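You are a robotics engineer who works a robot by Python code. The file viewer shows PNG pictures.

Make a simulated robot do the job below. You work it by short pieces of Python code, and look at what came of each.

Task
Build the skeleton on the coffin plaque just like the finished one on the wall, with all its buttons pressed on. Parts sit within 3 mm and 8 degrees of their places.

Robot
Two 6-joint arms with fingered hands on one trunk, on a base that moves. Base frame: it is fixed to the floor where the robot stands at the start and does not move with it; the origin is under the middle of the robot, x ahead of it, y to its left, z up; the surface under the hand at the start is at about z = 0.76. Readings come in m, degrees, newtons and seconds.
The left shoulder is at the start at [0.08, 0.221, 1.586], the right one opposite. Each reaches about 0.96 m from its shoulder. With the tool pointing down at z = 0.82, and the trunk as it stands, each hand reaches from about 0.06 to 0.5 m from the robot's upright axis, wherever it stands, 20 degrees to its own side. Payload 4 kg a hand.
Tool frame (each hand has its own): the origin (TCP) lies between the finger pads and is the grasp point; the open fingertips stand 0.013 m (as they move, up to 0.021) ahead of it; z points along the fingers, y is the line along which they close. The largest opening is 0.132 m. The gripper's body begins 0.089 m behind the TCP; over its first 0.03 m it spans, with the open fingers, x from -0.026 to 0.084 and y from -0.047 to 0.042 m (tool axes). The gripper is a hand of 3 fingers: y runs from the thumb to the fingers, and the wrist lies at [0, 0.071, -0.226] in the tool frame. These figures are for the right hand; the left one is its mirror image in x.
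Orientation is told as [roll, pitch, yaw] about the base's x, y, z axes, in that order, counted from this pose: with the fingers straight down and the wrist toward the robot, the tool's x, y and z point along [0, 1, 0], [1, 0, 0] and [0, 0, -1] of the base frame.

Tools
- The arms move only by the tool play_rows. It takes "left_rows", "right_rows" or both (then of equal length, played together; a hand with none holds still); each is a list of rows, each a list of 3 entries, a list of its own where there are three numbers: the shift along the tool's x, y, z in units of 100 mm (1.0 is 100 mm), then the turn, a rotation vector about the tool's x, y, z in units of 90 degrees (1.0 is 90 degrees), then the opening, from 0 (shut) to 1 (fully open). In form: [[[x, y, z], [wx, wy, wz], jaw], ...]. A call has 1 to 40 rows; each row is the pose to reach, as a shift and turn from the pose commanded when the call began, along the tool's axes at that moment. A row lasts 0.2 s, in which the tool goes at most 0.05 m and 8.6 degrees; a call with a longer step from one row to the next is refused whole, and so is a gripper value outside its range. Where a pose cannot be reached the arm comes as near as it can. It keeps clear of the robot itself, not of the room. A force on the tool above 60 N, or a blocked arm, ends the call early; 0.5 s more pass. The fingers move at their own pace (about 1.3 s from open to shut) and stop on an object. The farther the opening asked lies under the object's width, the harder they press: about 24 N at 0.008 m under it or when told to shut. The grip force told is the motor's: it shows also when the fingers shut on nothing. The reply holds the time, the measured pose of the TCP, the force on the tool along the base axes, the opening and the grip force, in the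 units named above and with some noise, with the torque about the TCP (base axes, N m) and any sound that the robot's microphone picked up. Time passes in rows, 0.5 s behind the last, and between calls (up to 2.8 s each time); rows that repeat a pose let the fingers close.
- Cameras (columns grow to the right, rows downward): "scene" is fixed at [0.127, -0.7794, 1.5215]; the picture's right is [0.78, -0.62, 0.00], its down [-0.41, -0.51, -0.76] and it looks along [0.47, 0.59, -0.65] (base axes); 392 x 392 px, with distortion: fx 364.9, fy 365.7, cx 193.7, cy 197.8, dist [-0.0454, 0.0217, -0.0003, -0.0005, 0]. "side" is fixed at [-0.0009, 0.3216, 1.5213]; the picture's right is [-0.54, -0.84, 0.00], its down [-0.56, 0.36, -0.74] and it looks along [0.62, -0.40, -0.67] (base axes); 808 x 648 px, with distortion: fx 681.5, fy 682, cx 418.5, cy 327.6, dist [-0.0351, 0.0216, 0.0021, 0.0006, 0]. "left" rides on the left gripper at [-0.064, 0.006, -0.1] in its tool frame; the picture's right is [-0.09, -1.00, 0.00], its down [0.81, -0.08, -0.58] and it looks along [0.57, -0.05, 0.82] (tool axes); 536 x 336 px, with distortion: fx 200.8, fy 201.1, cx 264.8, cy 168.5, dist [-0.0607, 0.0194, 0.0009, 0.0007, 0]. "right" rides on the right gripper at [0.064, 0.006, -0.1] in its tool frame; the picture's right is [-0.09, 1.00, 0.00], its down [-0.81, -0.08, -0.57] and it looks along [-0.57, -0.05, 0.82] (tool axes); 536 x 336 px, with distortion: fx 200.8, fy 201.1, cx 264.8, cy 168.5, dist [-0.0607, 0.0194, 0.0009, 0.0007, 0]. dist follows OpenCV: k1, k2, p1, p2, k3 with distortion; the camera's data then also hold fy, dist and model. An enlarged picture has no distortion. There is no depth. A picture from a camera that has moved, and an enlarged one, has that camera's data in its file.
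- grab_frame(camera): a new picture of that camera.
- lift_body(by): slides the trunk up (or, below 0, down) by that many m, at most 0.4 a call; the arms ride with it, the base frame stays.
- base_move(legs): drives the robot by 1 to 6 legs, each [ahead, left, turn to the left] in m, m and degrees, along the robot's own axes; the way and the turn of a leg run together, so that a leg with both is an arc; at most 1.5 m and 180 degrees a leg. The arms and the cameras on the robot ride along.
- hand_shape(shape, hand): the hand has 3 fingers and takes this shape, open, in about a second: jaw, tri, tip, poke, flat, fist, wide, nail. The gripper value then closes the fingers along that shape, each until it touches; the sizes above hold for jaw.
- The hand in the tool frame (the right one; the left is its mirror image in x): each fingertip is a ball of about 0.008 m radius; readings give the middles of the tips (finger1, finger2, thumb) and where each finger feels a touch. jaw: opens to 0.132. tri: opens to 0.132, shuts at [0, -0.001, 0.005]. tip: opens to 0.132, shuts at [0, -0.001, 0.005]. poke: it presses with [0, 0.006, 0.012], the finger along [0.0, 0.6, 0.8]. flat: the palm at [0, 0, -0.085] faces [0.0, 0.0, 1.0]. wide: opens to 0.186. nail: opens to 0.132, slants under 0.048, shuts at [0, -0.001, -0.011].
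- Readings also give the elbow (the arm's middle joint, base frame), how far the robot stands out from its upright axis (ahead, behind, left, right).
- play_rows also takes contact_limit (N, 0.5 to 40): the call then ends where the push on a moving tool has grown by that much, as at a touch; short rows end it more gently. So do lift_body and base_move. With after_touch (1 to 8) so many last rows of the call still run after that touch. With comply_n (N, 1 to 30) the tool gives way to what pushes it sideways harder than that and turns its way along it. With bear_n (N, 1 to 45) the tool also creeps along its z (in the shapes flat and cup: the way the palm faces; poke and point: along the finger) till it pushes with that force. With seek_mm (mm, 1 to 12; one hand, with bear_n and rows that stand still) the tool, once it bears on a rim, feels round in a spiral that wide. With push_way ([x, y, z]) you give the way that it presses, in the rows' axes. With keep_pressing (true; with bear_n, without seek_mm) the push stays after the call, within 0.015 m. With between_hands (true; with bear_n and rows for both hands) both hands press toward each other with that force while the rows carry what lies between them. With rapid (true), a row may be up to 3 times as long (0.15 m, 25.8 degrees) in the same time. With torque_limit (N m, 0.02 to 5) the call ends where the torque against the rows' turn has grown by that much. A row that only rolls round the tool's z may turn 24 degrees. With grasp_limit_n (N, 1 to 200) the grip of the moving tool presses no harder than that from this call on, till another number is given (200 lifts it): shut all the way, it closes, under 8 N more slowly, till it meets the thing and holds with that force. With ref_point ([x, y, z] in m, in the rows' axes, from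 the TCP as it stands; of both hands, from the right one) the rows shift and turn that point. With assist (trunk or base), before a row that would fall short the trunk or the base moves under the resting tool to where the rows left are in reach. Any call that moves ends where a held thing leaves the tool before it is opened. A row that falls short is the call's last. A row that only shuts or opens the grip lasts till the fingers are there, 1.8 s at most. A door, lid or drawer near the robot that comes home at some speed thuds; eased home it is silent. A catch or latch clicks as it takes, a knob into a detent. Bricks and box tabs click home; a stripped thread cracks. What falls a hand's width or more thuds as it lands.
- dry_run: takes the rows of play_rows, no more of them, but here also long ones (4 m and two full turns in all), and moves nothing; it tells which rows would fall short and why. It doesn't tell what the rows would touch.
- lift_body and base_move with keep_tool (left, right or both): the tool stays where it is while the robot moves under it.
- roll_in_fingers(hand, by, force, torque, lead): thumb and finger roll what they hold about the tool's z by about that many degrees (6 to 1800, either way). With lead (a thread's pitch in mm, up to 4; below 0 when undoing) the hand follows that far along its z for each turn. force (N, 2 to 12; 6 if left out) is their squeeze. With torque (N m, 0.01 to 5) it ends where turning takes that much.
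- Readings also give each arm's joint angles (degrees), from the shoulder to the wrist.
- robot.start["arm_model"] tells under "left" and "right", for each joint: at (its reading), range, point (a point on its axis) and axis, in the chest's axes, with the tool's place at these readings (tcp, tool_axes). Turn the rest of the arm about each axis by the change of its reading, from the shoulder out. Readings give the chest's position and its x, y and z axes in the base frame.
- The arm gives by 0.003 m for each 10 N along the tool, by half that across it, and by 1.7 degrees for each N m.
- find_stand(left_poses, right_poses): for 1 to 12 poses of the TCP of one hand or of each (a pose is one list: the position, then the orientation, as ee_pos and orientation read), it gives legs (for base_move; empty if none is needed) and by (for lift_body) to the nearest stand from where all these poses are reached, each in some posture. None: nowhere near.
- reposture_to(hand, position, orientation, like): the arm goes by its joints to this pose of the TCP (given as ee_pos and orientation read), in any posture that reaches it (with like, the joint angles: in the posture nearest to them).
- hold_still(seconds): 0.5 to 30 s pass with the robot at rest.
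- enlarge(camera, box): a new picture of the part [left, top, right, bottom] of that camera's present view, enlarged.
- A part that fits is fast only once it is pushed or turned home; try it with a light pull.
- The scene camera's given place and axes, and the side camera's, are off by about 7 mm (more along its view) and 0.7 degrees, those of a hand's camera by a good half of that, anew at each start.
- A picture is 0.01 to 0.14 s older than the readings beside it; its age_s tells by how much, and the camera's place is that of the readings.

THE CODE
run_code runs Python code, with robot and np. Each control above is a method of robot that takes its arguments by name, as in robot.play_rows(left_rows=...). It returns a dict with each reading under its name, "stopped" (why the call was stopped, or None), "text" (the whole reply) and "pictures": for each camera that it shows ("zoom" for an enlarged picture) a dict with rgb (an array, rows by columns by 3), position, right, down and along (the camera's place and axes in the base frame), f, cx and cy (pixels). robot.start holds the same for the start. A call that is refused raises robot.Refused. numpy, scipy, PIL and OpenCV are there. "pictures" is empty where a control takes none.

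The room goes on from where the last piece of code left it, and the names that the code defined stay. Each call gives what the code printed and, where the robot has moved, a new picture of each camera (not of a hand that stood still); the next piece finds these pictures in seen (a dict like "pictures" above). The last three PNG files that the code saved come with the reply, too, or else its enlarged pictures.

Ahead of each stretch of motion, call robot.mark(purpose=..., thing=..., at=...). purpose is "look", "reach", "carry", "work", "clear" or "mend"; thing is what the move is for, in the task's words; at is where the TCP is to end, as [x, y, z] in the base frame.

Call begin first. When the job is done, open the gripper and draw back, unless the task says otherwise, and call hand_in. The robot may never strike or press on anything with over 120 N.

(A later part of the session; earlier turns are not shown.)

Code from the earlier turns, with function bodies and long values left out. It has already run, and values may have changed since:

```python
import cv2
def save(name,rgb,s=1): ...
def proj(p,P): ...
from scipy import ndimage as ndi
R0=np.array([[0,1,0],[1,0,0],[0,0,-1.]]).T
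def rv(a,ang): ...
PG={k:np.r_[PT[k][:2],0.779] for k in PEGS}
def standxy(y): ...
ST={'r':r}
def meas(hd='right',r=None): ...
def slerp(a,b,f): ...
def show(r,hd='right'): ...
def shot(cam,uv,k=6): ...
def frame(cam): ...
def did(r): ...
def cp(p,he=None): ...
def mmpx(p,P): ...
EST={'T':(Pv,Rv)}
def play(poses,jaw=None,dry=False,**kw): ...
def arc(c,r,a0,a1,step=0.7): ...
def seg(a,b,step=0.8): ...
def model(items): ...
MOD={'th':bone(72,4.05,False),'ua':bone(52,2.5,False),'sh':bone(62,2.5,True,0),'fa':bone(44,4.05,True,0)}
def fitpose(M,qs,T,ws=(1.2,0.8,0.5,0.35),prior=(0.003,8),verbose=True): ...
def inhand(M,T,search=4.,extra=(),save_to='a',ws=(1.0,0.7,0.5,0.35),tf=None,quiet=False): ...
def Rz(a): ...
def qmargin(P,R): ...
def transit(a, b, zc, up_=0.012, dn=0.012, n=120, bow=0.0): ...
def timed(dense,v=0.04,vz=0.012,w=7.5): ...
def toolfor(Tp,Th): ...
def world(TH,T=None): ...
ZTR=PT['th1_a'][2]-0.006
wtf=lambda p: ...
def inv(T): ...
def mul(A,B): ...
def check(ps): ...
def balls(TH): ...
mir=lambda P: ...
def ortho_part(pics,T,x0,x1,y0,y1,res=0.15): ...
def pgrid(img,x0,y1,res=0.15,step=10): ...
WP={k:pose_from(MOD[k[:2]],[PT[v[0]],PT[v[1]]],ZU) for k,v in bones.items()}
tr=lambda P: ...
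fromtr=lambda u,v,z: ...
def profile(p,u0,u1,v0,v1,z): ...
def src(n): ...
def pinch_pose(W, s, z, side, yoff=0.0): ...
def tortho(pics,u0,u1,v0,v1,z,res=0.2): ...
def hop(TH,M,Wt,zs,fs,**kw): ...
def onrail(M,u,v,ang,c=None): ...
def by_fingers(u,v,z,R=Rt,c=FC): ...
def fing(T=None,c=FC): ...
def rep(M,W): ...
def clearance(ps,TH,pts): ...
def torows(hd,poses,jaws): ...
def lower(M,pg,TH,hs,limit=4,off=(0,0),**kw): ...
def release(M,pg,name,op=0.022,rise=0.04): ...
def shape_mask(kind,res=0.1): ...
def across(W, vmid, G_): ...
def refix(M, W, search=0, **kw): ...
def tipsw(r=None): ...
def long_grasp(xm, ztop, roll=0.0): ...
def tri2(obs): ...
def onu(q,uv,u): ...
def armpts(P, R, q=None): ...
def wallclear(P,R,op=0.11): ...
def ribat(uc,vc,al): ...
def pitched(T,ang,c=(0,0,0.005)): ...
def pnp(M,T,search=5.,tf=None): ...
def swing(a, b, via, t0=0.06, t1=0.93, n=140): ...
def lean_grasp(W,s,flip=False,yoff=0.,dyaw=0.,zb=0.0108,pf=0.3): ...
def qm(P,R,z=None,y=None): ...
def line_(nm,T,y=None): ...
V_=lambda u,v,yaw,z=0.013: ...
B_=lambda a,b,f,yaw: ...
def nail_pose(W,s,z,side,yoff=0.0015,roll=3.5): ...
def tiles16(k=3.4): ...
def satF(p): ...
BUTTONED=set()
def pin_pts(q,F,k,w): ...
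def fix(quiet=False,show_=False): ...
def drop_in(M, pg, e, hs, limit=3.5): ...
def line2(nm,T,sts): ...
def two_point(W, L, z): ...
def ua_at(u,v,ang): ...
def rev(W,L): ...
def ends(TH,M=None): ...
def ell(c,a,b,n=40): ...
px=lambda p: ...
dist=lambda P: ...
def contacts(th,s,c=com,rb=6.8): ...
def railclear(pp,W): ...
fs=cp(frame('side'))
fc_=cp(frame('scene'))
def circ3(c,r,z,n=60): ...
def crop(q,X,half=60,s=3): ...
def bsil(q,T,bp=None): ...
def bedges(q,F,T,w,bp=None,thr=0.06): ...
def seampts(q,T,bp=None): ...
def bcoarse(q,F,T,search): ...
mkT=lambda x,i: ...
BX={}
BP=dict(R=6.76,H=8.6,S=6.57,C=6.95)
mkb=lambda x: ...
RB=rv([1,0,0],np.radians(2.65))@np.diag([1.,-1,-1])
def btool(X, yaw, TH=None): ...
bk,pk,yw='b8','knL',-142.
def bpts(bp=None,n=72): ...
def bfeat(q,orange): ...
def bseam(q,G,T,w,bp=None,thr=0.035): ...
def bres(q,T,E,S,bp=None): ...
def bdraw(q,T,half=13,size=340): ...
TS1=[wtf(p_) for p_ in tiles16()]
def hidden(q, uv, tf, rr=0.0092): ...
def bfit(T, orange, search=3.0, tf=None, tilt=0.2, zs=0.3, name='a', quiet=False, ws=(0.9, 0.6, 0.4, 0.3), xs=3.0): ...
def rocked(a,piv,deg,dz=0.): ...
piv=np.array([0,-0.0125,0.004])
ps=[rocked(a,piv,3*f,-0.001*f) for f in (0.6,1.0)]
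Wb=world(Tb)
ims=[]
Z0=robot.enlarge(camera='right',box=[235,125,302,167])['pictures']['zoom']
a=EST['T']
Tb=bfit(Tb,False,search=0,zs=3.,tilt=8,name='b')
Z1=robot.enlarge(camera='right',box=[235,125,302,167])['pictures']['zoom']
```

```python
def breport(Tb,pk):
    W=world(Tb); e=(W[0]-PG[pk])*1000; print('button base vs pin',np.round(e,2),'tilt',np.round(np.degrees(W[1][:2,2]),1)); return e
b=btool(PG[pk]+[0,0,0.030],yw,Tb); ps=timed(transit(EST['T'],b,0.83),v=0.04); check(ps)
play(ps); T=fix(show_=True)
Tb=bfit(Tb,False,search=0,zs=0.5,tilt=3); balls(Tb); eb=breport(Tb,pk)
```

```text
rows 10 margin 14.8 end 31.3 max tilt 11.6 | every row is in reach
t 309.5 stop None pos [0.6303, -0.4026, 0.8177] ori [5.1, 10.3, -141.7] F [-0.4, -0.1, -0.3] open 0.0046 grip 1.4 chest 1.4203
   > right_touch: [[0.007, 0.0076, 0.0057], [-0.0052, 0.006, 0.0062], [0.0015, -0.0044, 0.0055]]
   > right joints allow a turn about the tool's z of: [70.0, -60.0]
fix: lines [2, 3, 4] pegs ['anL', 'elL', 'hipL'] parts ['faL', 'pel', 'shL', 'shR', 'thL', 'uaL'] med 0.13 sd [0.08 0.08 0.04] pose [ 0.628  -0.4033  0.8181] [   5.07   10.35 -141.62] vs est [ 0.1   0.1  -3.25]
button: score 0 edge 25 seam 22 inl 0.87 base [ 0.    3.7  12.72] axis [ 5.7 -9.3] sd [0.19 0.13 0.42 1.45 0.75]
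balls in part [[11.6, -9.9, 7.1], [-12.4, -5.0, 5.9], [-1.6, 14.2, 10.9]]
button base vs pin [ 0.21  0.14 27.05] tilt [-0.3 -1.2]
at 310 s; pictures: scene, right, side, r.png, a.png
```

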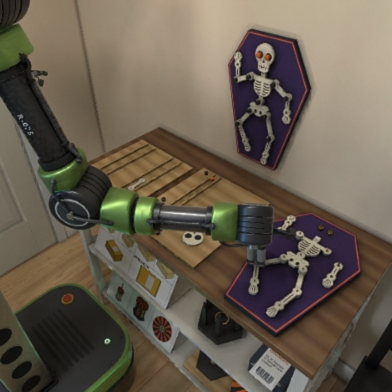

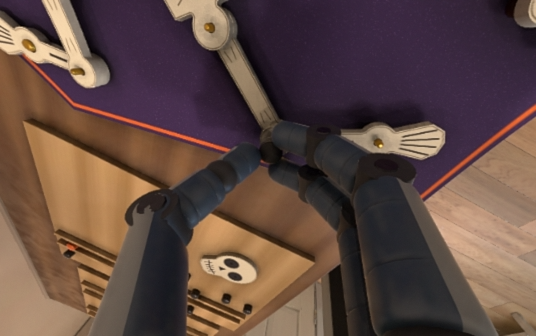

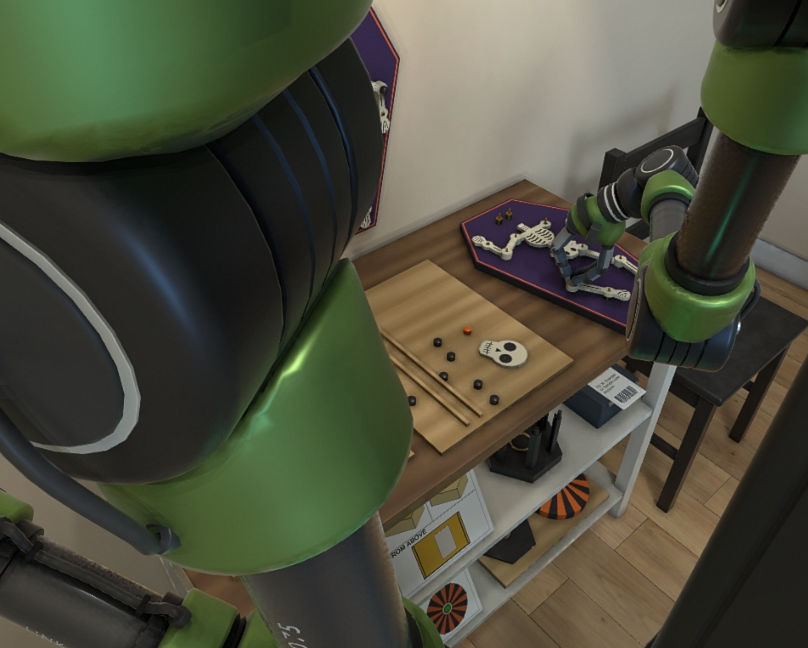

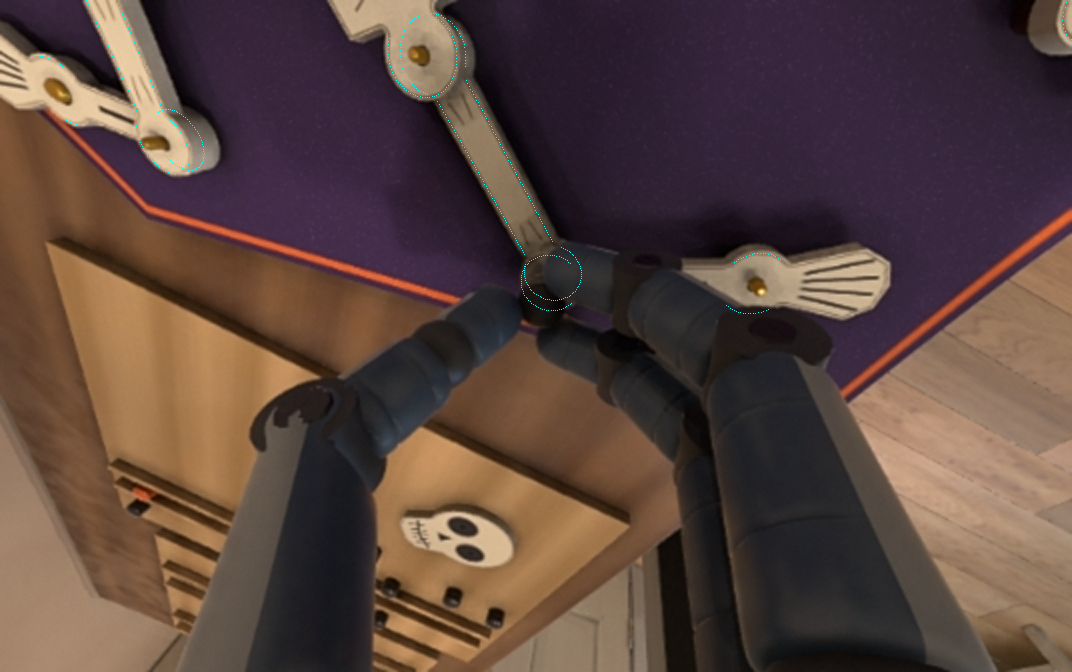

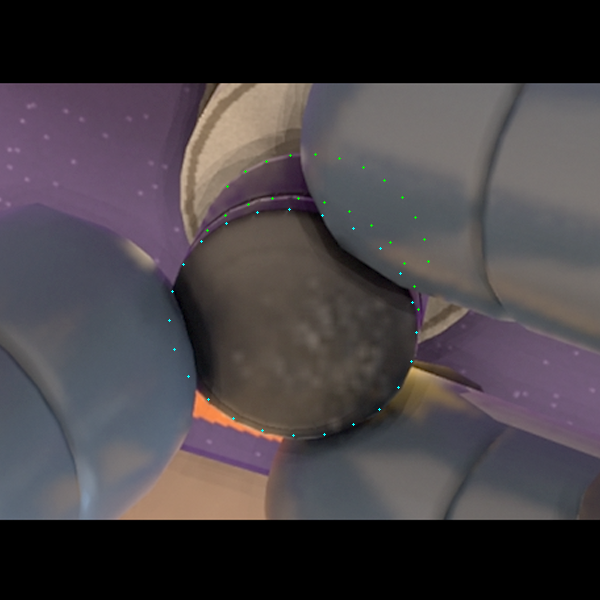

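```python
def bdrop(eb,hs,limit=3.,**kw):
    a=EST['T']; d=-np.r_[eb[:2],0]/1000
    return play([(a[0]+d+[0,0,(h_-eb[2])/1000],a[1]) for h_ in hs],contact_limit=limit,**kw)
bdrop(eb,[25,23,21.5,20,18.5]); T=fix()
Tb=bfit(Tb,False,search=1.5,zs=1.5,tilt=5); balls(Tb); eb=breport(Tb,pk)
```

```text
t 310.8 stop None pos [0.6288, -0.4039, 0.8122] ori [5.2, 10.3, -141.6] F [-0.7, 0.7, 1.6] open 0.0046 grip 1.6 chest 1.4203
   > right_touch: [[0.0071, 0.0067, 0.0064], [-0.0078, 0.006, 0.0098], [0.0014, -0.0039, 0.006]]
   > right joints allow a turn about the tool's z of: [70.0, -60.0]
fix: lines [2, 3, 4] pegs ['anL', 'elL', 'hipL'] parts ['faL', 'pel', 'shL', 'thL', 'uaL'] med 0.16 sd [0.08 0.07 0.04] pose [ 0.6275 -0.4037  0.8109] [   5.24   10.37 -141.57] vs est [-0.29 -0.21  1.34]
button: score 0.16 edge 37 seam 23 inl 0.95 base [-0.06  4.06 12.82] axis [  6.4 -11.6] sd [0.26 0.16 0.61 1.6  0.67]
balls in part [[11.5, -9.8, 7.0], [-12.5, -4.9, 5.7], [-1.7, 14.1, 11.6]]
button base vs pin [-0.56 -0.4  19.67] tilt [ 1.9 -0.2]
at 311 s; pictures: scene, right, side, a.png
```

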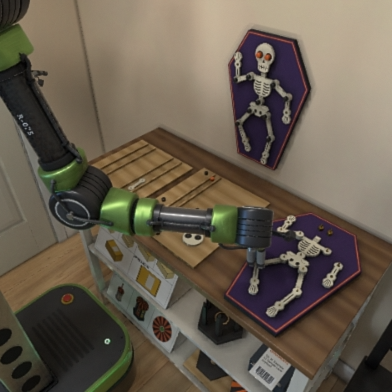

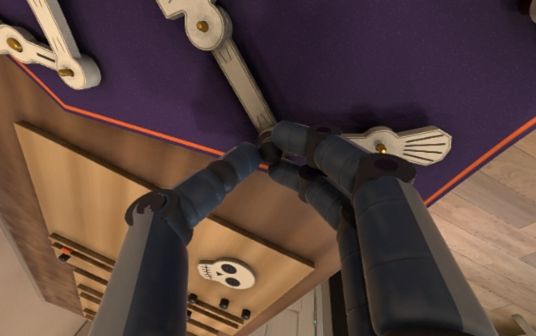

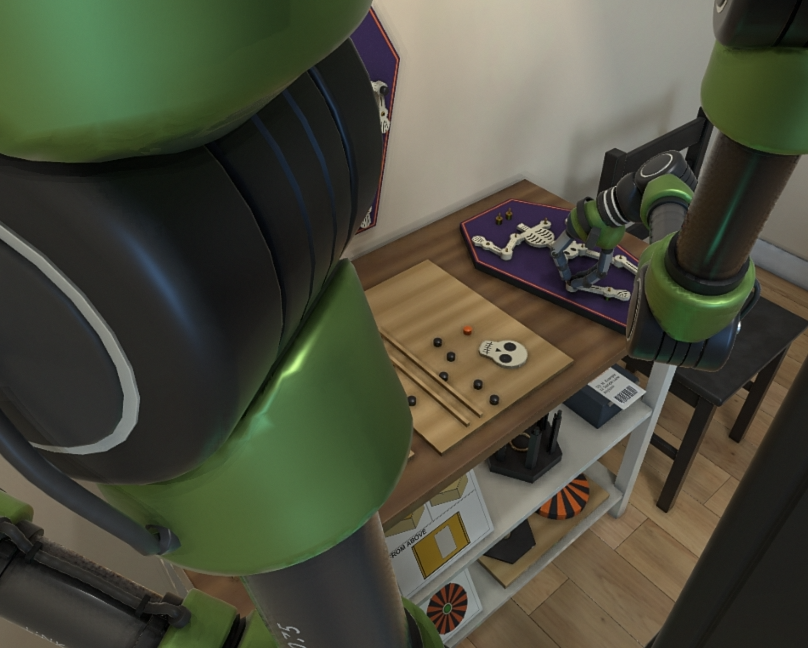

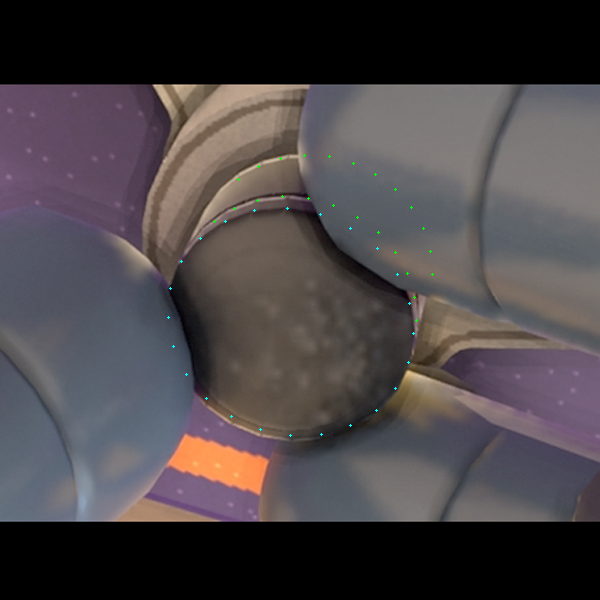

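```python
THP=(np.array([0.0003,0.0035,0.0178]),RB)   # button under the shut fingertips
a=EST['T']; Pz=lambda h:btool(PG[pk]+[0,0,h/1000],yw,THP)
b=Pz(22.5); robot.mark(purpose='work',thing='black button',at=Pz(17.2)[0].tolist())
ps=[(a[0]+[0,0,0.0005],a[1]),(a[0]+[0,0,0.003],a[1]),slerp((a[0]+[0,0,0.006],a[1]),b,0.5),b]
play(ps,jaw=[0.013]*4,grasp_limit_n=200); T=fix()
Tb=bfit(mul(inv(EST['T']),(PG[pk]+[0,0,0.0185],np.eye(3))),False,search=2.,zs=3,tilt=5); eb=breport(Tb,pk)
```

```text
t 312.9 stop None pos [0.6307, -0.4035, 0.8175] ori [0.0, -2.4, -142.3] F [0.2, -1.0, -0.1] open 0.0116 grip 0.1 chest 1.4203
   > right joints allow a turn about the tool's z of: [60.0, -50.0]
fix: lines [2, 3] pegs ['anL', 'elL', 'hipL'] parts ['pel', 'shL', 'shR', 'thL', 'uaL'] med 0.2 sd [0.08 0.07 0.05] pose [ 0.6299 -0.4031  0.8165] [  -0.02   -2.49 -142.24] vs est [-0.7  -0.85 -1.58]
button: score 0.17 edge 49 seam 25 inl 0.82 base [ 4.86  1.63 15.23] axis [-3.9  9. ] sd [0.14 0.2  0.46 0.92 0.69]
button base vs pin [ 3.68 -3.19 23.39] tilt [-7.5 -1. ]
at 313 s; pictures: scene, right, side, a.png
```

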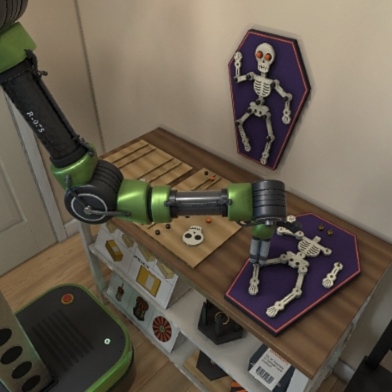

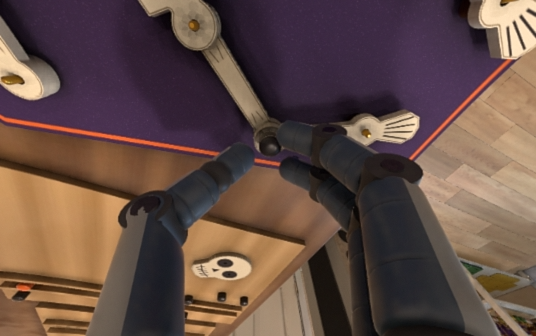

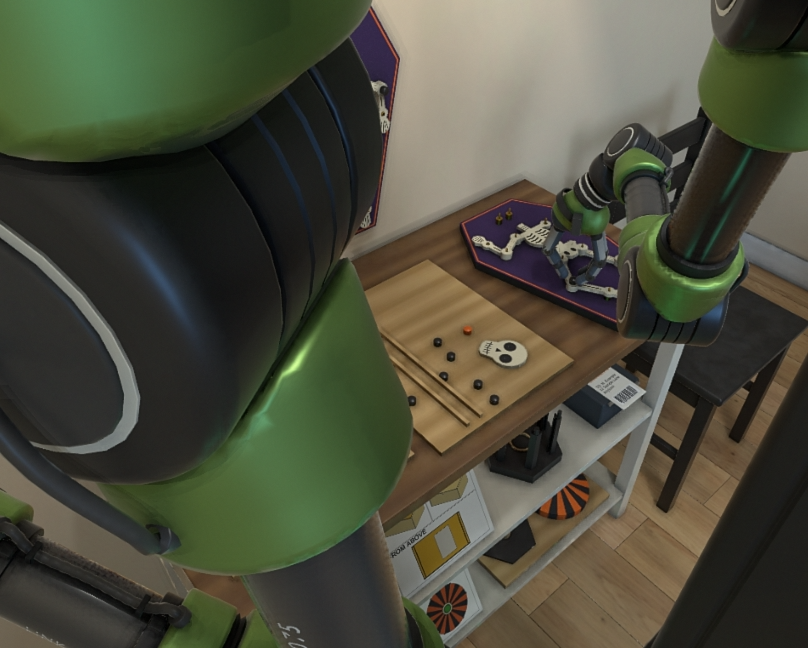

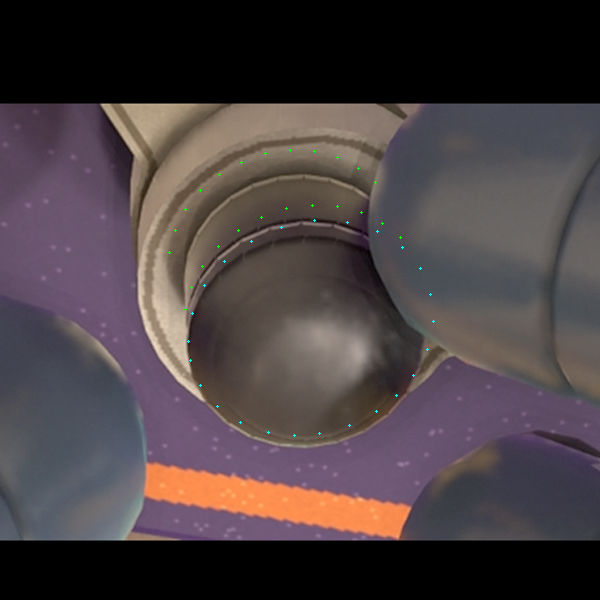

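```python
def bheight(pk,orange=False,name='a',quiet=False,q=None):
    if q is None: fq=wtf(frame('right')); q=wtf(shot('right',proj(fq,PG[pk]+[0,0,0.023])[0],k=8))
    G=ndi.gaussian_filter(np.log(q['rgb'][...,1].astype(float)+10),0.8); c=seampts(q,(PG[pk]+[0,0,0.02],np.eye(3)))[3:-3]; hs=np.arange(14,33,0.05)
    s=mmpx(q,PG[pk]); best=None
    v=q['position']-PG[pk]; v[2]=0; v/=np.linalg.norm(v); sd_=np.cross([0,0,1],v)
    for lat in np.arange(-0.8,0.81,0.2):
        X=PG[pk]+sd_*lat/1000+np.dstack([np.repeat(c[:,:1]*BP['R'],len(hs),1),np.repeat(c[:,1:]*BP['R'],len(hs),1),np.tile(hs,(len(c),1))])/1000
        uv=proj(q,X.reshape(-1,3)).reshape(len(c),-1,2); L=ndi.map_coordinates(G,[uv[...,1],uv[...,0]],order=1,mode='nearest')
        rid=np.clip(L-np.maximum(np.roll(L,10,1),np.roll(L,-10,1)),-0.05,0.2).mean(0); k=int(round(BP['S']/0.05)); sc=rid[k:]+0.6*rid[:-k]; sc[:15]=-1; sc[-15:]=-1; i=np.argmax(sc)
        if best is None or sc[i]>best[0]: best=(sc[i],hs[i],lat)
    W=(PG[pk]+sd_*best[2]/1000+[0,0,best[1]/1000],np.eye(3))
    if not quiet: print(pk,'button base height',round(best[1],2),'side',round(best[2],1),'score',round(best[0],3))
    if name: save(name,bdraw(q,W,half=17,size=600))
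    return best[1],bdraw(q,W,half=15,size=300)
h_,_=bheight(pk)
q=cp(shot('side',proj(fs,PG[pk]+[0,0,.022])[0],k=14)); save('b',bdraw(q,(PG[pk]+[0,0,h_/1000],np.eye(3)),half=26,size=600))
```

```text
knL button base height 16.85 side 0.2 score 0.262
at 313 s; pictures: a.png, b.png
```

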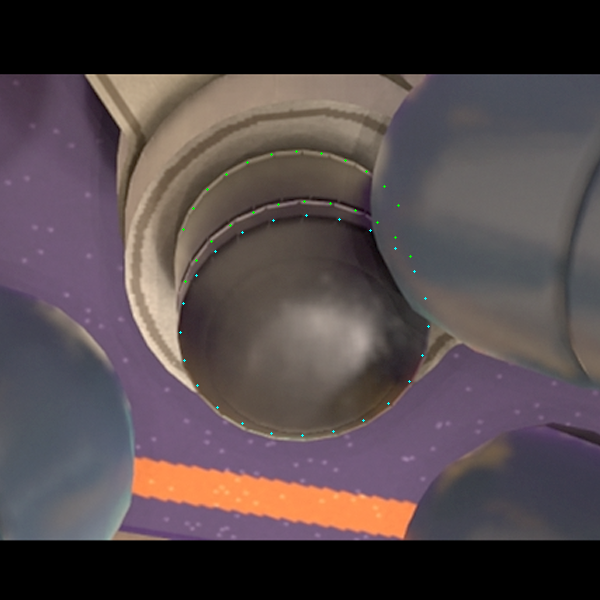

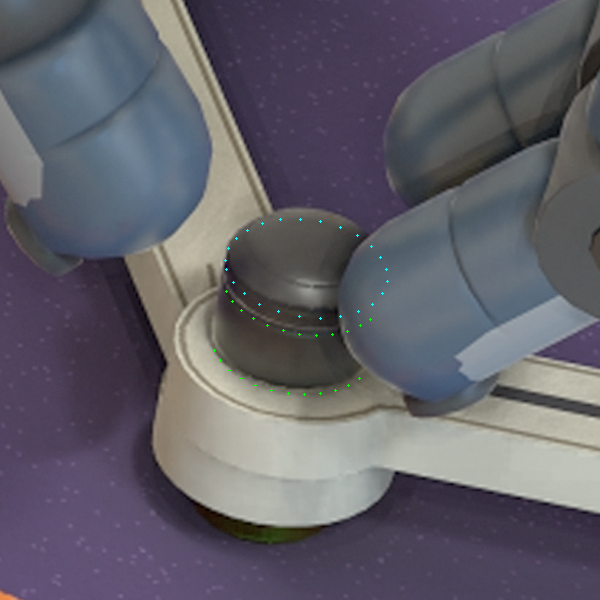

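```python
a=EST['T']; P_=lambda h:(Pz(h)[0],a[1])
ps=[P_(21),P_(20.5),P_(19.5)]+[P_(h) for h in (18,17,16,15,14,13,12,11)]
r=play(ps,jaw=[0.0]*len(ps),contact_limit=14); print(r['text']); T=fix(); print('equiv height',((T[0]-Pz(0)[0])*1000).round(2))
```

```text
t 315.8 stop None pos [0.6342, -0.4018, 0.8121] ori [0.3, -2.4, -142.3] F [4.3, 4.4, 12.2] open 0.0 grip 24.3 chest 1.4197
   > right_touch: [-, -, [-0.0002, 0.0022, 0.0056]]
   > right joints allow a turn about the tool's z of: [60.0, -60.0]
   > heard: snap
t: 315.8
left_ee_pos: [0.4721, 0.5551, 0.963]
left_orientation: [-0.3, -50.1, 41.5]
left_contact_force: [-0.5, 0.1, 0.4]
left_ft_torque: [0.02, -0.01, 0.0]
left_opening: 0.132
left_grasp_force: 0.0
left_shape: jaw
left_fingertips: [[-0.0124, 0.0742, 0.005], [0.012, 0.0746, 0.0055], [-0.0001, -0.0749, 0.0041]]
left_joint angles: [33.3, -15.4, 0.0, 131.0, 0.3, -105.3, -0.1]
left_elbow: [0.1291, 0.2565, 1.049]
right_ee_pos: [0.6342, -0.4018, 0.8121]
right_orientation: [0.3, -2.4, -142.3]
right_contact_force: [4.3, 4.4, 12.2]
right_ft_torque: [-0.01, 0.0, -0.01]
right_opening: 0.0
right_grasp_force: 24.3
right_shape: jaw
right_fingertips: [[0.0121, 0.0023, 0.0029], [-0.0116, 0.0012, 0.0044], [-0.0009, -0.0004, 0.0008]]
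right_touch: [-, -, [-0.0002, 0.0022, 0.0056]]
right_joint angles: [49.0, 11.8, 0.0, 81.3, 36.9, -85.3, 100.8]
right_elbow: [0.3261, -0.2152, 1.0593]
right joints allow a turn about the tool's z of: [60.0, -60.0]
trunk travel left (down, up): [-0.673, 0.167]
robot x, y, heading: [0.1286, 0.0677, 8.3]
stands out: [0.488, 0.29, 0.485, 0.629]
chest position: [0.13, 0.069, 1.4197]
chest axes: [[0.99, 0.1409, -0.001], [-0.1409, 0.99, -0.0008], [0.0009, 0.001, 1.0]]
heard: snap
fix: lines [2, 3] pegs ['anL', 'elL', 'hipL'] parts ['pel', 'shL', 'shR', 'thL', 'uaL'] med 0.17 sd [0.07 0.06 0.04] pose [ 0.6341 -0.4007  0.8128] [   0.31   -2.39 -142.33] vs est [0.67 0.77 1.76]
equiv height [ 3.47  1.62 17.28]
at 316 s; pictures: scene, right, side, 2235_zoom.png, 2236_zoom.png, 2237_zoom.png
```

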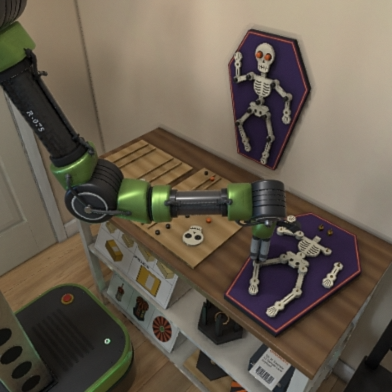

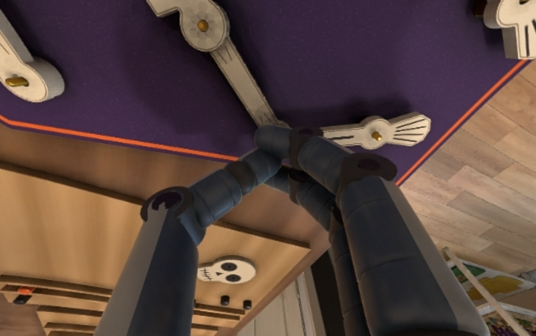

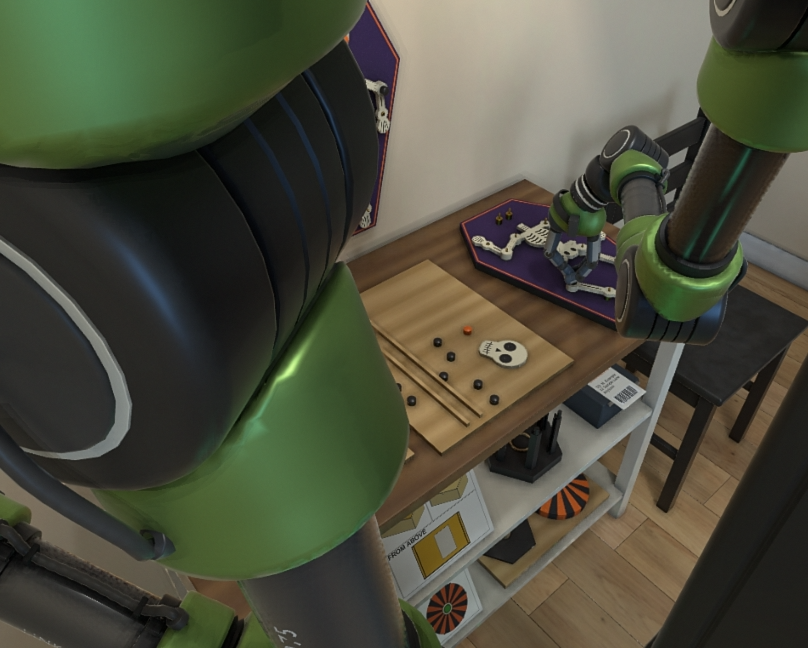

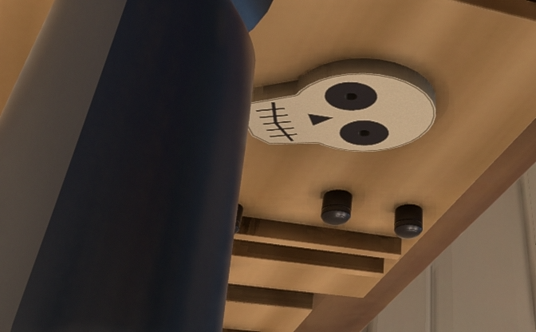

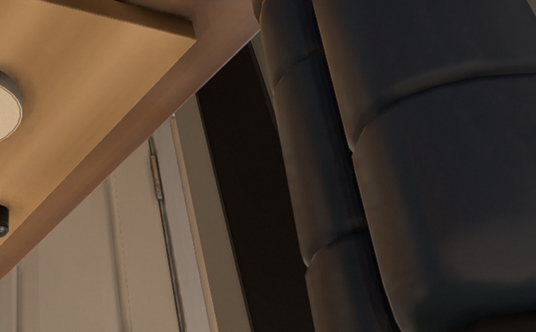

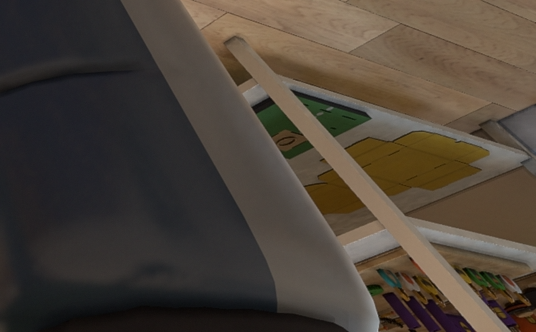

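```python
a=EST['T']; robot.mark(purpose='clear',thing='black button',at=(a[0]+[0,0,0.03]).tolist())
play([(a[0]+[0,0,z],a[1]) for z in (0.004,0.012,0.022,0.028,0.03)],jaw=[0,0.008,0.026,0.044,0.06])
print(type(BUTTONED) if 'BUTTONED' in globals() else None); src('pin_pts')
T=fix(); h_,_=bheight(pk)
q=cp(shot('side',proj(fs,PG[pk]+[0,0,.022])[0],k=14)); save('b',bdraw(q,(PG[pk]+[0,0,h_/1000],np.eye(3)),half=26,size=600))
```

```text
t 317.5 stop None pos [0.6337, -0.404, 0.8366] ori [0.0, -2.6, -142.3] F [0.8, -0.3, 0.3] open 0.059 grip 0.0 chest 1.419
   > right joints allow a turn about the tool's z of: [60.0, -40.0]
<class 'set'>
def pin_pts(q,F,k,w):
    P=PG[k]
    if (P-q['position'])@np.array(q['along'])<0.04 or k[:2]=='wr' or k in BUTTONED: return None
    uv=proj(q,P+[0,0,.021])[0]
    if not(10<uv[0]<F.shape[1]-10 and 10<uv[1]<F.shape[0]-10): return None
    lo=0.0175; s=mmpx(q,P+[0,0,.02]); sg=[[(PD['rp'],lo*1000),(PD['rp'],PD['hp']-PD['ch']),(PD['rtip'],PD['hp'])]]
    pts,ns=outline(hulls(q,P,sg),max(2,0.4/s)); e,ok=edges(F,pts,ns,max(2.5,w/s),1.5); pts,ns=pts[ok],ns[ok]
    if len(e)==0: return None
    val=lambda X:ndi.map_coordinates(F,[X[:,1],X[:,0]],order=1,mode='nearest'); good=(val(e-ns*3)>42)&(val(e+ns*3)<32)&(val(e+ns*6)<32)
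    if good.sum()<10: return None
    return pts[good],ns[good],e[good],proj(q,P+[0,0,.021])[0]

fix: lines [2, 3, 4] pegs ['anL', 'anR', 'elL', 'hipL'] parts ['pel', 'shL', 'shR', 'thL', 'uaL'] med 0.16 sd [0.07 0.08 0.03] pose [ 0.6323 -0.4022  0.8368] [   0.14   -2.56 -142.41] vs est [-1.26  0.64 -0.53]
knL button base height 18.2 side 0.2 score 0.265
at 318 s; pictures: scene, right, side, a.png, b.png
```

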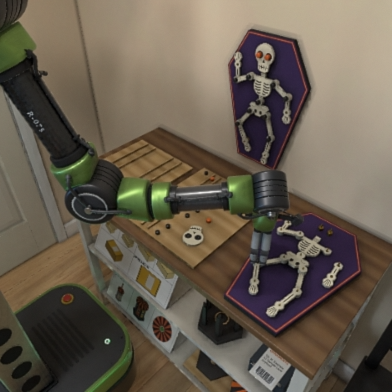

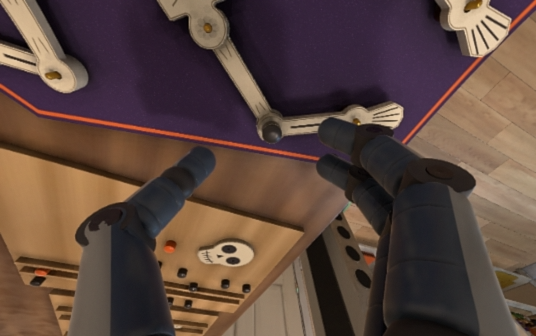

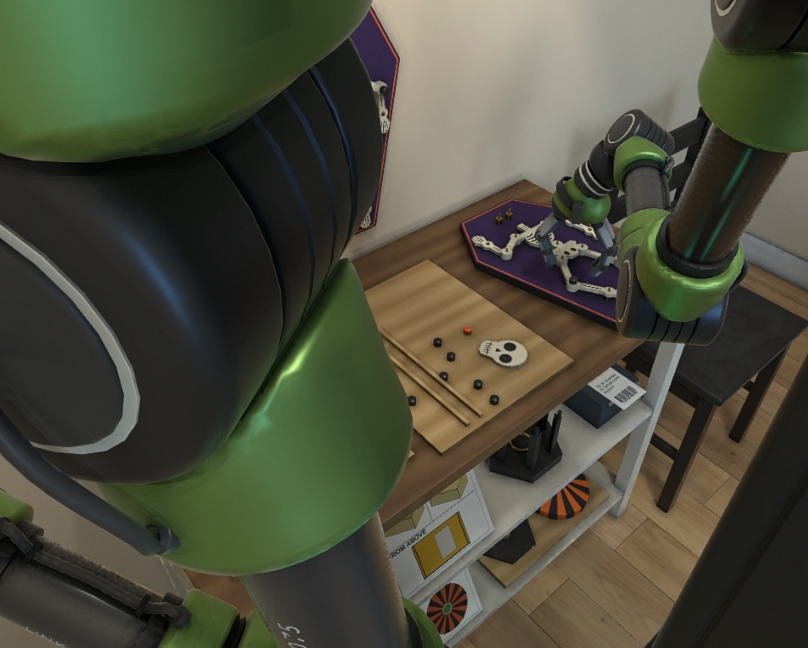

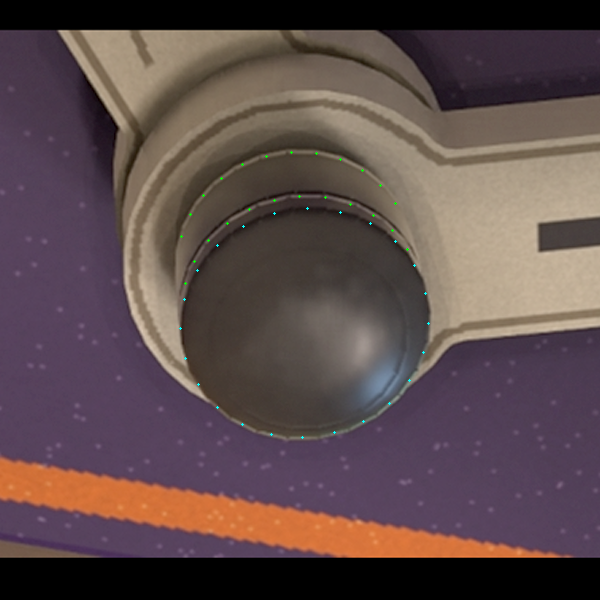

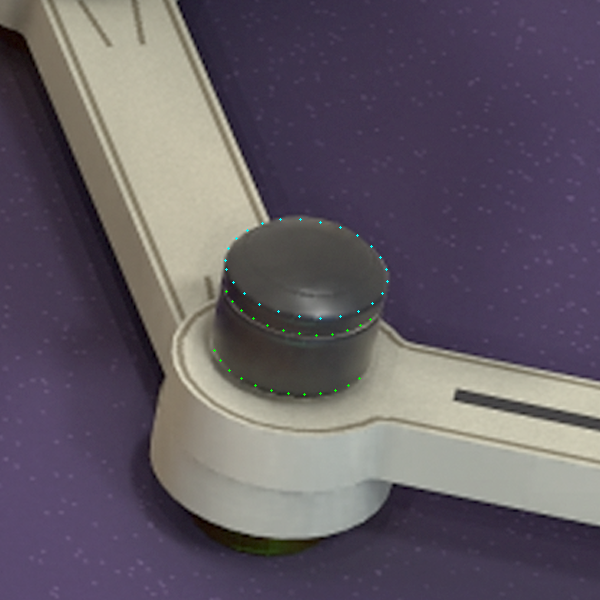

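```python
BUTTONED.add('knL')
sts=[(-0.12,1.42),(-0.16,1.42),(-0.2,1.42),(-0.2,1.38),(-0.24,1.42),(-0.24,1.38),(-0.2,1.46)]; print(sts)
Ws=WP['sk']; cs=Ws[0]+Ws[1]@[0.002,0,0.007]; eye=(PG['eyeL']+PG['eyeR'])/2+[0,0,0.022]
for th in (90,80,70):
    line2('skull pick %d'%th,(cs,Rz(-142.3+th)@R0),sts); line2(' corner',(fromtr(470,-347,0.776),Rz(-142.3+th)@R0),sts); line2(' place',(eye,Rz(7.65+th)@R0),sts)
line2('ua1 start',(fromtr(550,10,0.782),Rz(190)@R0),sts); line2('ua1 end',(fromtr(490,8,0.78),Rz(190)@R0),sts)
line2('uaR',((PG['elR']+PG['shR'])/2+[0,0,0.02],Rz(67.6)@R0),sts)
for k in ('b9','o2','b6','b1','b5','o1'):
    for y_ in (130,170,-100,-140): line2('%s %d'%(k,y_),btool(BX[k],y_),sts)
for k in ('knR','elR','eyeR','eyeL','elL'):
    for y_ in (100,140,-120): line2('%s %d'%(k,y_),btool(PG[k]+[0,0,0.02],y_),sts)
print([ (k,wallclear(*btool(PG[k]+[0,0,0.02],y_),0.01)) for k in ('eyeL','eyeR') for y_ in (100,140)], wallclear(eye,Rz(97.65)@R0,0.07))
```

```text
[(-0.12, 1.42), (-0.16, 1.42), (-0.2, 1.42), (-0.2, 1.38), (-0.24, 1.42), (-0.24, 1.38), (-0.2, 1.46)]
skull pick 90       4      8     12      7     16     11     17
 corner            -1      4      9      3     13      8     14
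 place              7     13     17     29     19     26    -99
skull pick 80      10     14     18     13     22     17     23
 corner             4      9     15      9     20     15     20
 place            -99      3      7     24      8     21    -99
skull pick 70      16     20     25     20     29     24     30
 corner            10     15     21     16     26     21     26
 place            -99    -99    -99     18    -99     17    -99
ua1 start          48     48     48     43     31     45     33
ua1 end            43     43     42     38     40     39     42
uaR                25     21     17     12     14      8     22
b9 130            -99    -99    -99    -99    -99    -99    -99
b9 170             16    -99    -99      4    -99    -99    -99
b9 -100            11    -99    -99      8    -99    -99    -99
b9 -140             6      1    -99     -4    -99     -7    -99
o2 130             10    -99    -99    -99    -99    -99    -99
o2 170             38     24      8     30    -99     12    -99
o2 -100            30     21      9     31    -99     17    -99
o2 -140            10      5     -0     -1     -5     -5    -99
b6 130             18     18     17     12     18     12     24
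b6 170             41     40     39     34     39     34     45
b6 -100            40     36     32     29     28     26     35
b6 -140            -6     -0      5      4     10      8      6
b1 130             26     24     22     17     21     16     28
b1 170             38     43     45     39     44     38     51
b1 -100            40     43     46     40     42     39     50
b1 -140            11      4     -2     -3     -8     -8     -2
b5 130             16     13     10      5      9      3     16
b5 170             37     38     35     29     32     27     40
b5 -100            36     38     32     30     26     24     36
b5 -140            -6     -1      6      5     12     10      7
o1 130             30     27     24     19     22     17     30
o1 170             30     36     42     39     45     39     46
o1 -100            35     38     42     36     45     39     47
o1 -140            20     13      6      5     -1     -1      7
knR 100            36     33     30     24     26     21     35
knR 140             7     13     20     18     27     24     22
knR -120           15     17     20     15     23     18     25
elR 100            41     37     34     29     31     25     40
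elR 140            15     20     24     22     29     26     27
elR -120           28     28     29     23     30     25     34
eyeR 100           11     19     25     30     28     27      2
eyeR 140           31     34     38     35     42     39     30
eyeR -120           9     23     34     35     42     36     11
eyeL 100           17     23     27     28     29     25      4
eyeL 140           33     37     41     37     45     41     33
eyeL -120          18     31     41     36     43     37     18
elL 100            27     24     21     16     18     13     26
elL 140            35     40     43     37     40     35     48
elL -120           33     35     37     32     40     34     43
Traceback (most recent call last):
  File "code206", line 12, in <module>
    print([ (k,wallclear(*btool(PG[k]+[0,0,0.02],y_),0.01)) for k in ('eyeL','eyeR') for y_ in (100,140)], wallclear(eye,Rz(97.65)@R0,0.07))
               ~~~~~~~~~^^^^^^^^^^^^^^^^^^^^^^^^^^^^^^^^^^
  File "code121", line 18, in wallclear
    A_=np.vstack([armpts(P,R),P+np.array([[x,s*(op/2+0.022),z] for x in (-.022,.022) for s in (-1,1) for z in (0,-0.04)])@R.T]); U=A_@RT*1000
                  ~~~~~~^^^^^
  File "code121", line 4, in armpts
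    q=qof('right',P,R) if q is None else q; c,hdg=chest(); Rc=Rz(hdg); Pf,Rf,pp=FK('right',q,True); pp=[c+Rc@x for x in pp]
                                                                                ~~^^^^^^^^^^^^^^^^
  File "code11", line 13, in FK
    Ri=rv(a,np.radians(q[i]-m['at'][i])); t=R@(p-Ri@p)+t; R=R@Ri
                       ~^^^
TypeError: 'NoneType' object is not subscriptable
at 318 s; pictures: none, as the robot has not moved
```

```python
MS=dict(holes=np.array([[0,14,0],[0,-14,0]])/1000,rh=10.)
MS.update(model([(0,arc((0,s_*14),10.,0,360,0.6)) for s_ in (1,-1)]))
Ws=(np.r_[WP['sk'][0][:2],ZTR+0.006],WP['sk'][1])
qs_=[cp(shot(cam,proj(q0,Ws[0])[0],k=8)) for q0,cam in ((fs,'side'),(fc_,'scene'))]
Wf=fitpose(MS,qs_,Ws,ws=(2,1.2,0.7,0.4),prior=(0.003,0.5)); rep(MS,Wf)
W1=fitpose(MS,TS1,Wf,ws=(2,1.2,0.7,0.4),prior=(0.003,0.5)); rep(MS,W1)
im=pgrid(ortho_part(TS1,W1,-55,40,-35,35,0.09),-55,35,0.09)
MS.update(model([(0,arc((0,s_*14),10.,0,360,0.6)) for s_ in (1,-1)]+[(1,arc((2,0),28.7,-135,135,1.0))]+[(1,seg(a_,b_)) for s_ in (1,-1) for a_,b_ in (((-22,s_*17.75),(-38.5,s_*15.4)),((-40.2,s_*14.2),(-43.7,s_*8.6)))]+[(1,seg((-44.25,-7),(-44.25,7)))]))
for p_ in MS['P']*1000: cv2.circle(im,(int(round((p_[0]+55)/0.09)),int(round((35-p_[1])/0.09))),1,(255,0,0),-1)
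save('a',im)
```

```text
fit n 416 inl 1.0 med 0.14 sd mm [0.01 0.01 0.02] deg [0.07 0.08 0.04]
[([540.04, -303.48], 5.91), ([526.08, -279.21], 5.86)] lean [0.  0.1]
fit n 280 inl 1.0 med 0.13 sd mm [0.03 0.11 0.13] deg [0.14 0.11 0.08]
[([539.95, -304.26], 5.33), ([525.97, -280.0], 5.18)] lean [0.1 0.4]
at 318 s; pictures: a.png
```

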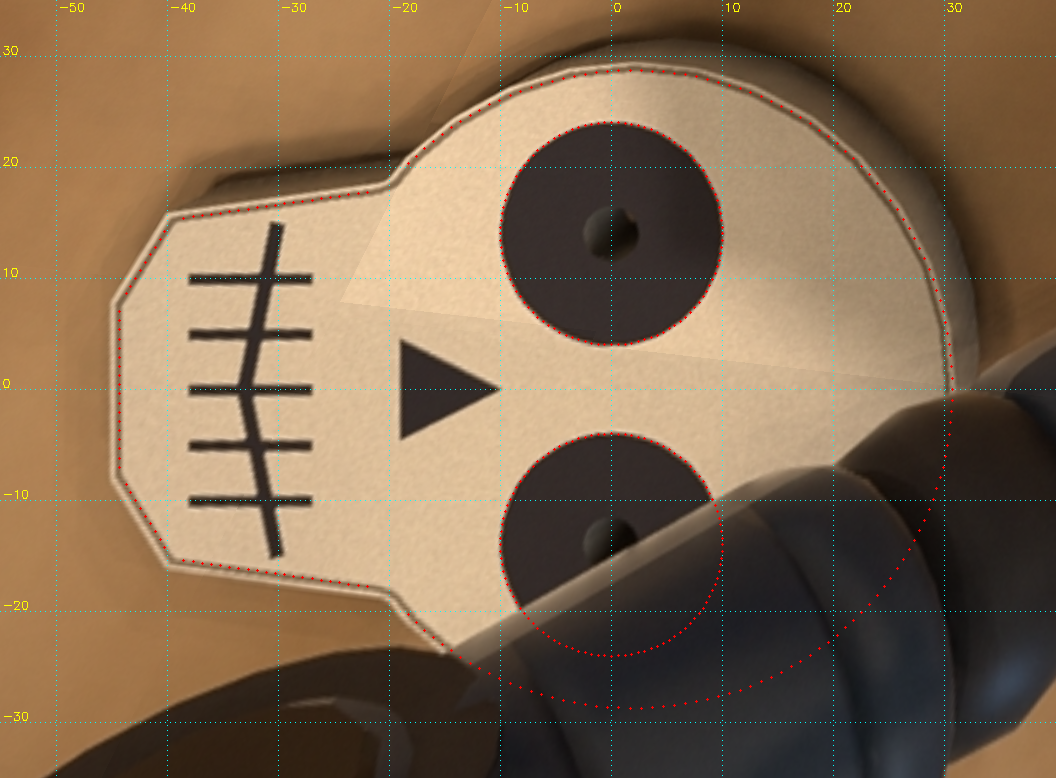

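```python
MOD['sk']=MS; Wsk=(np.r_[Wf[0][:2],ZTR+0.006],Rz(np.degrees(np.arctan2(Wf[1][1,0],Wf[1][0,0]))))
r=ST['r']; bx,by,hd=r['robot x, y, heading']; d=Rz(-hd)@np.r_[standxy(-0.22)-[bx,by],0]; print(d)
THS=(np.array([0,0.0005,0.0075]),rv([1,0,0],np.radians(0.5))@np.diag([-1.,1,-1])); G=toolfor(Wsk,THS)
robot.mark(purpose='reach',thing='skull',at=G[0].tolist())
m0=meas(); r=did(robot.base_move(legs=[[float(d[0]),float(d[1]),0.]],keep_tool='right')); show(r); print(r['robot x, y, heading'])
m1=meas(); EST['T']=(EST['T'][0]+m1[0]-m0[0],m1[1]); T=fix(show_=True); print('reading-fix',(m1[0]-T[0])*1000)
```

```text
[-0.     -0.2907  0.    ]
t 324.2 stop None pos [0.6353, -0.411, 0.837] ori [0.0, -2.6, -142.2] F [0.4, -0.6, -0.9] open 0.0593 grip 0.0 chest 1.4203
[0.1721, -0.2302, 8.2]
fix: lines [2, 3, 4] pegs ['anR', 'elL', 'hipL'] parts ['pel', 'shL', 'shR', 'thL', 'uaL'] med 0.18 sd [0.07 0.07 0.03] pose [ 0.6342 -0.4093  0.8369] [   0.2    -2.61 -142.31] vs est [ 0.23 -0.11 -0.31]
reading-fix [ 1.1197 -1.6563  0.1107]
at 324 s; pictures: scene, right, left, side, r.png
```

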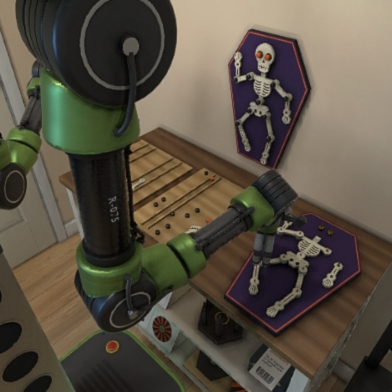

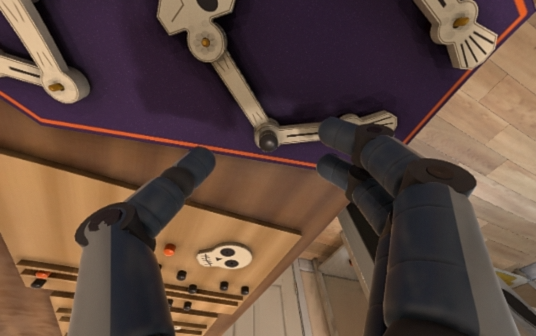

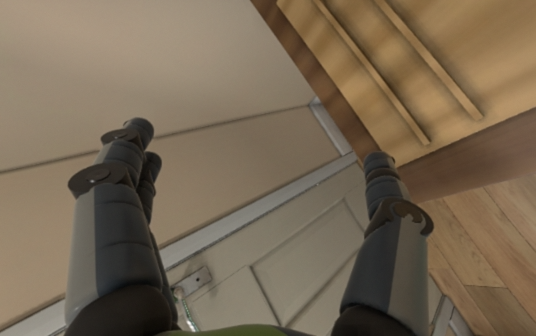

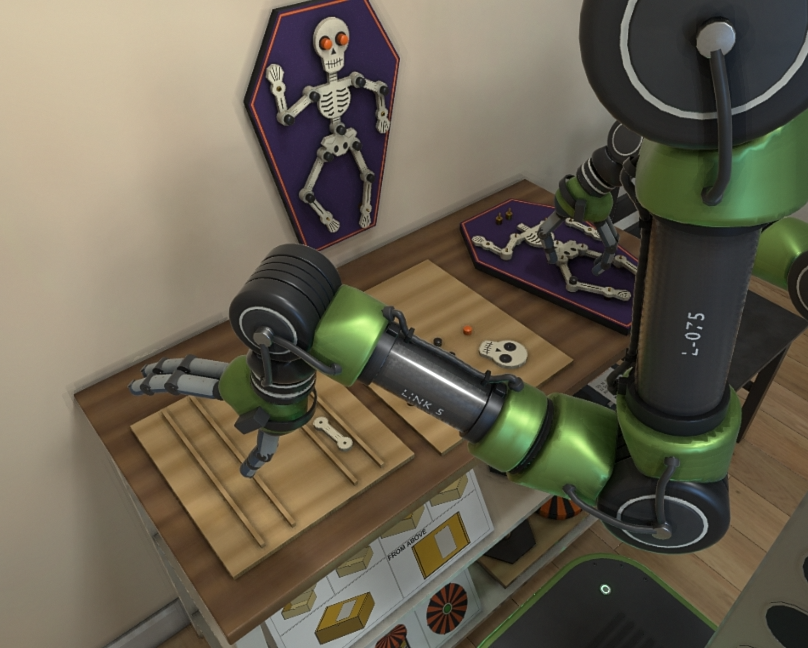

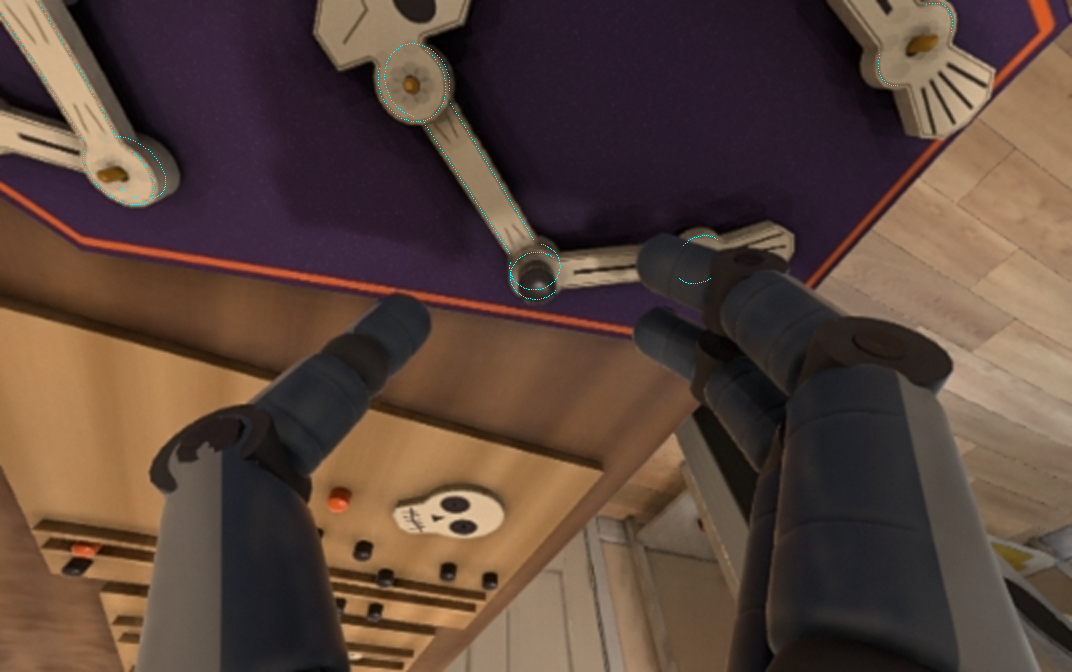

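```python
M=MS; pg=['eyeL','eyeR']; W=Wsk
hov=(G[0]+[0,0,0.018],G[1]); ps=timed(transit(EST['T'],hov,0.83),v=0.045); check(ps); print(qmargin(*G))
play(ps,jaw=0.07,grasp_limit_n=200)
T1=pnp(M,mul(inv(EST['T']),W),search=6.); THm=inhand(M,T1,search=0,ws=(1.5,1.0,0.6,0.35)); rep(M,world(THm))
```

```text
rows 16 margin 12.4 end 15.5 max tilt 2.5 | every row is in reach
17.83524033284354
t 328.0 stop None pos [0.5681, -0.2175, 0.8005] ori [-0.1, -0.1, -52.3] F [-0.3, -0.1, 0.1] open 0.0683 grip 0.0 chest 1.4203
   > right joints allow a turn about the tool's z of: [80.0, -20.0]
fit n 411 inl 0.89 med 0.44 sd mm [0.02 0.01 0.04] deg [0.07 0.08 0.04]
centre [-0.46  1.6  25.88] up (deg) [-0.25  0.22] axis -179.91
[([540.25, -304.81], 5.7), ([526.33, -280.51], 5.56)] lean [-0.4  0.1]
at 328 s; pictures: scene, right, side, a.png
```

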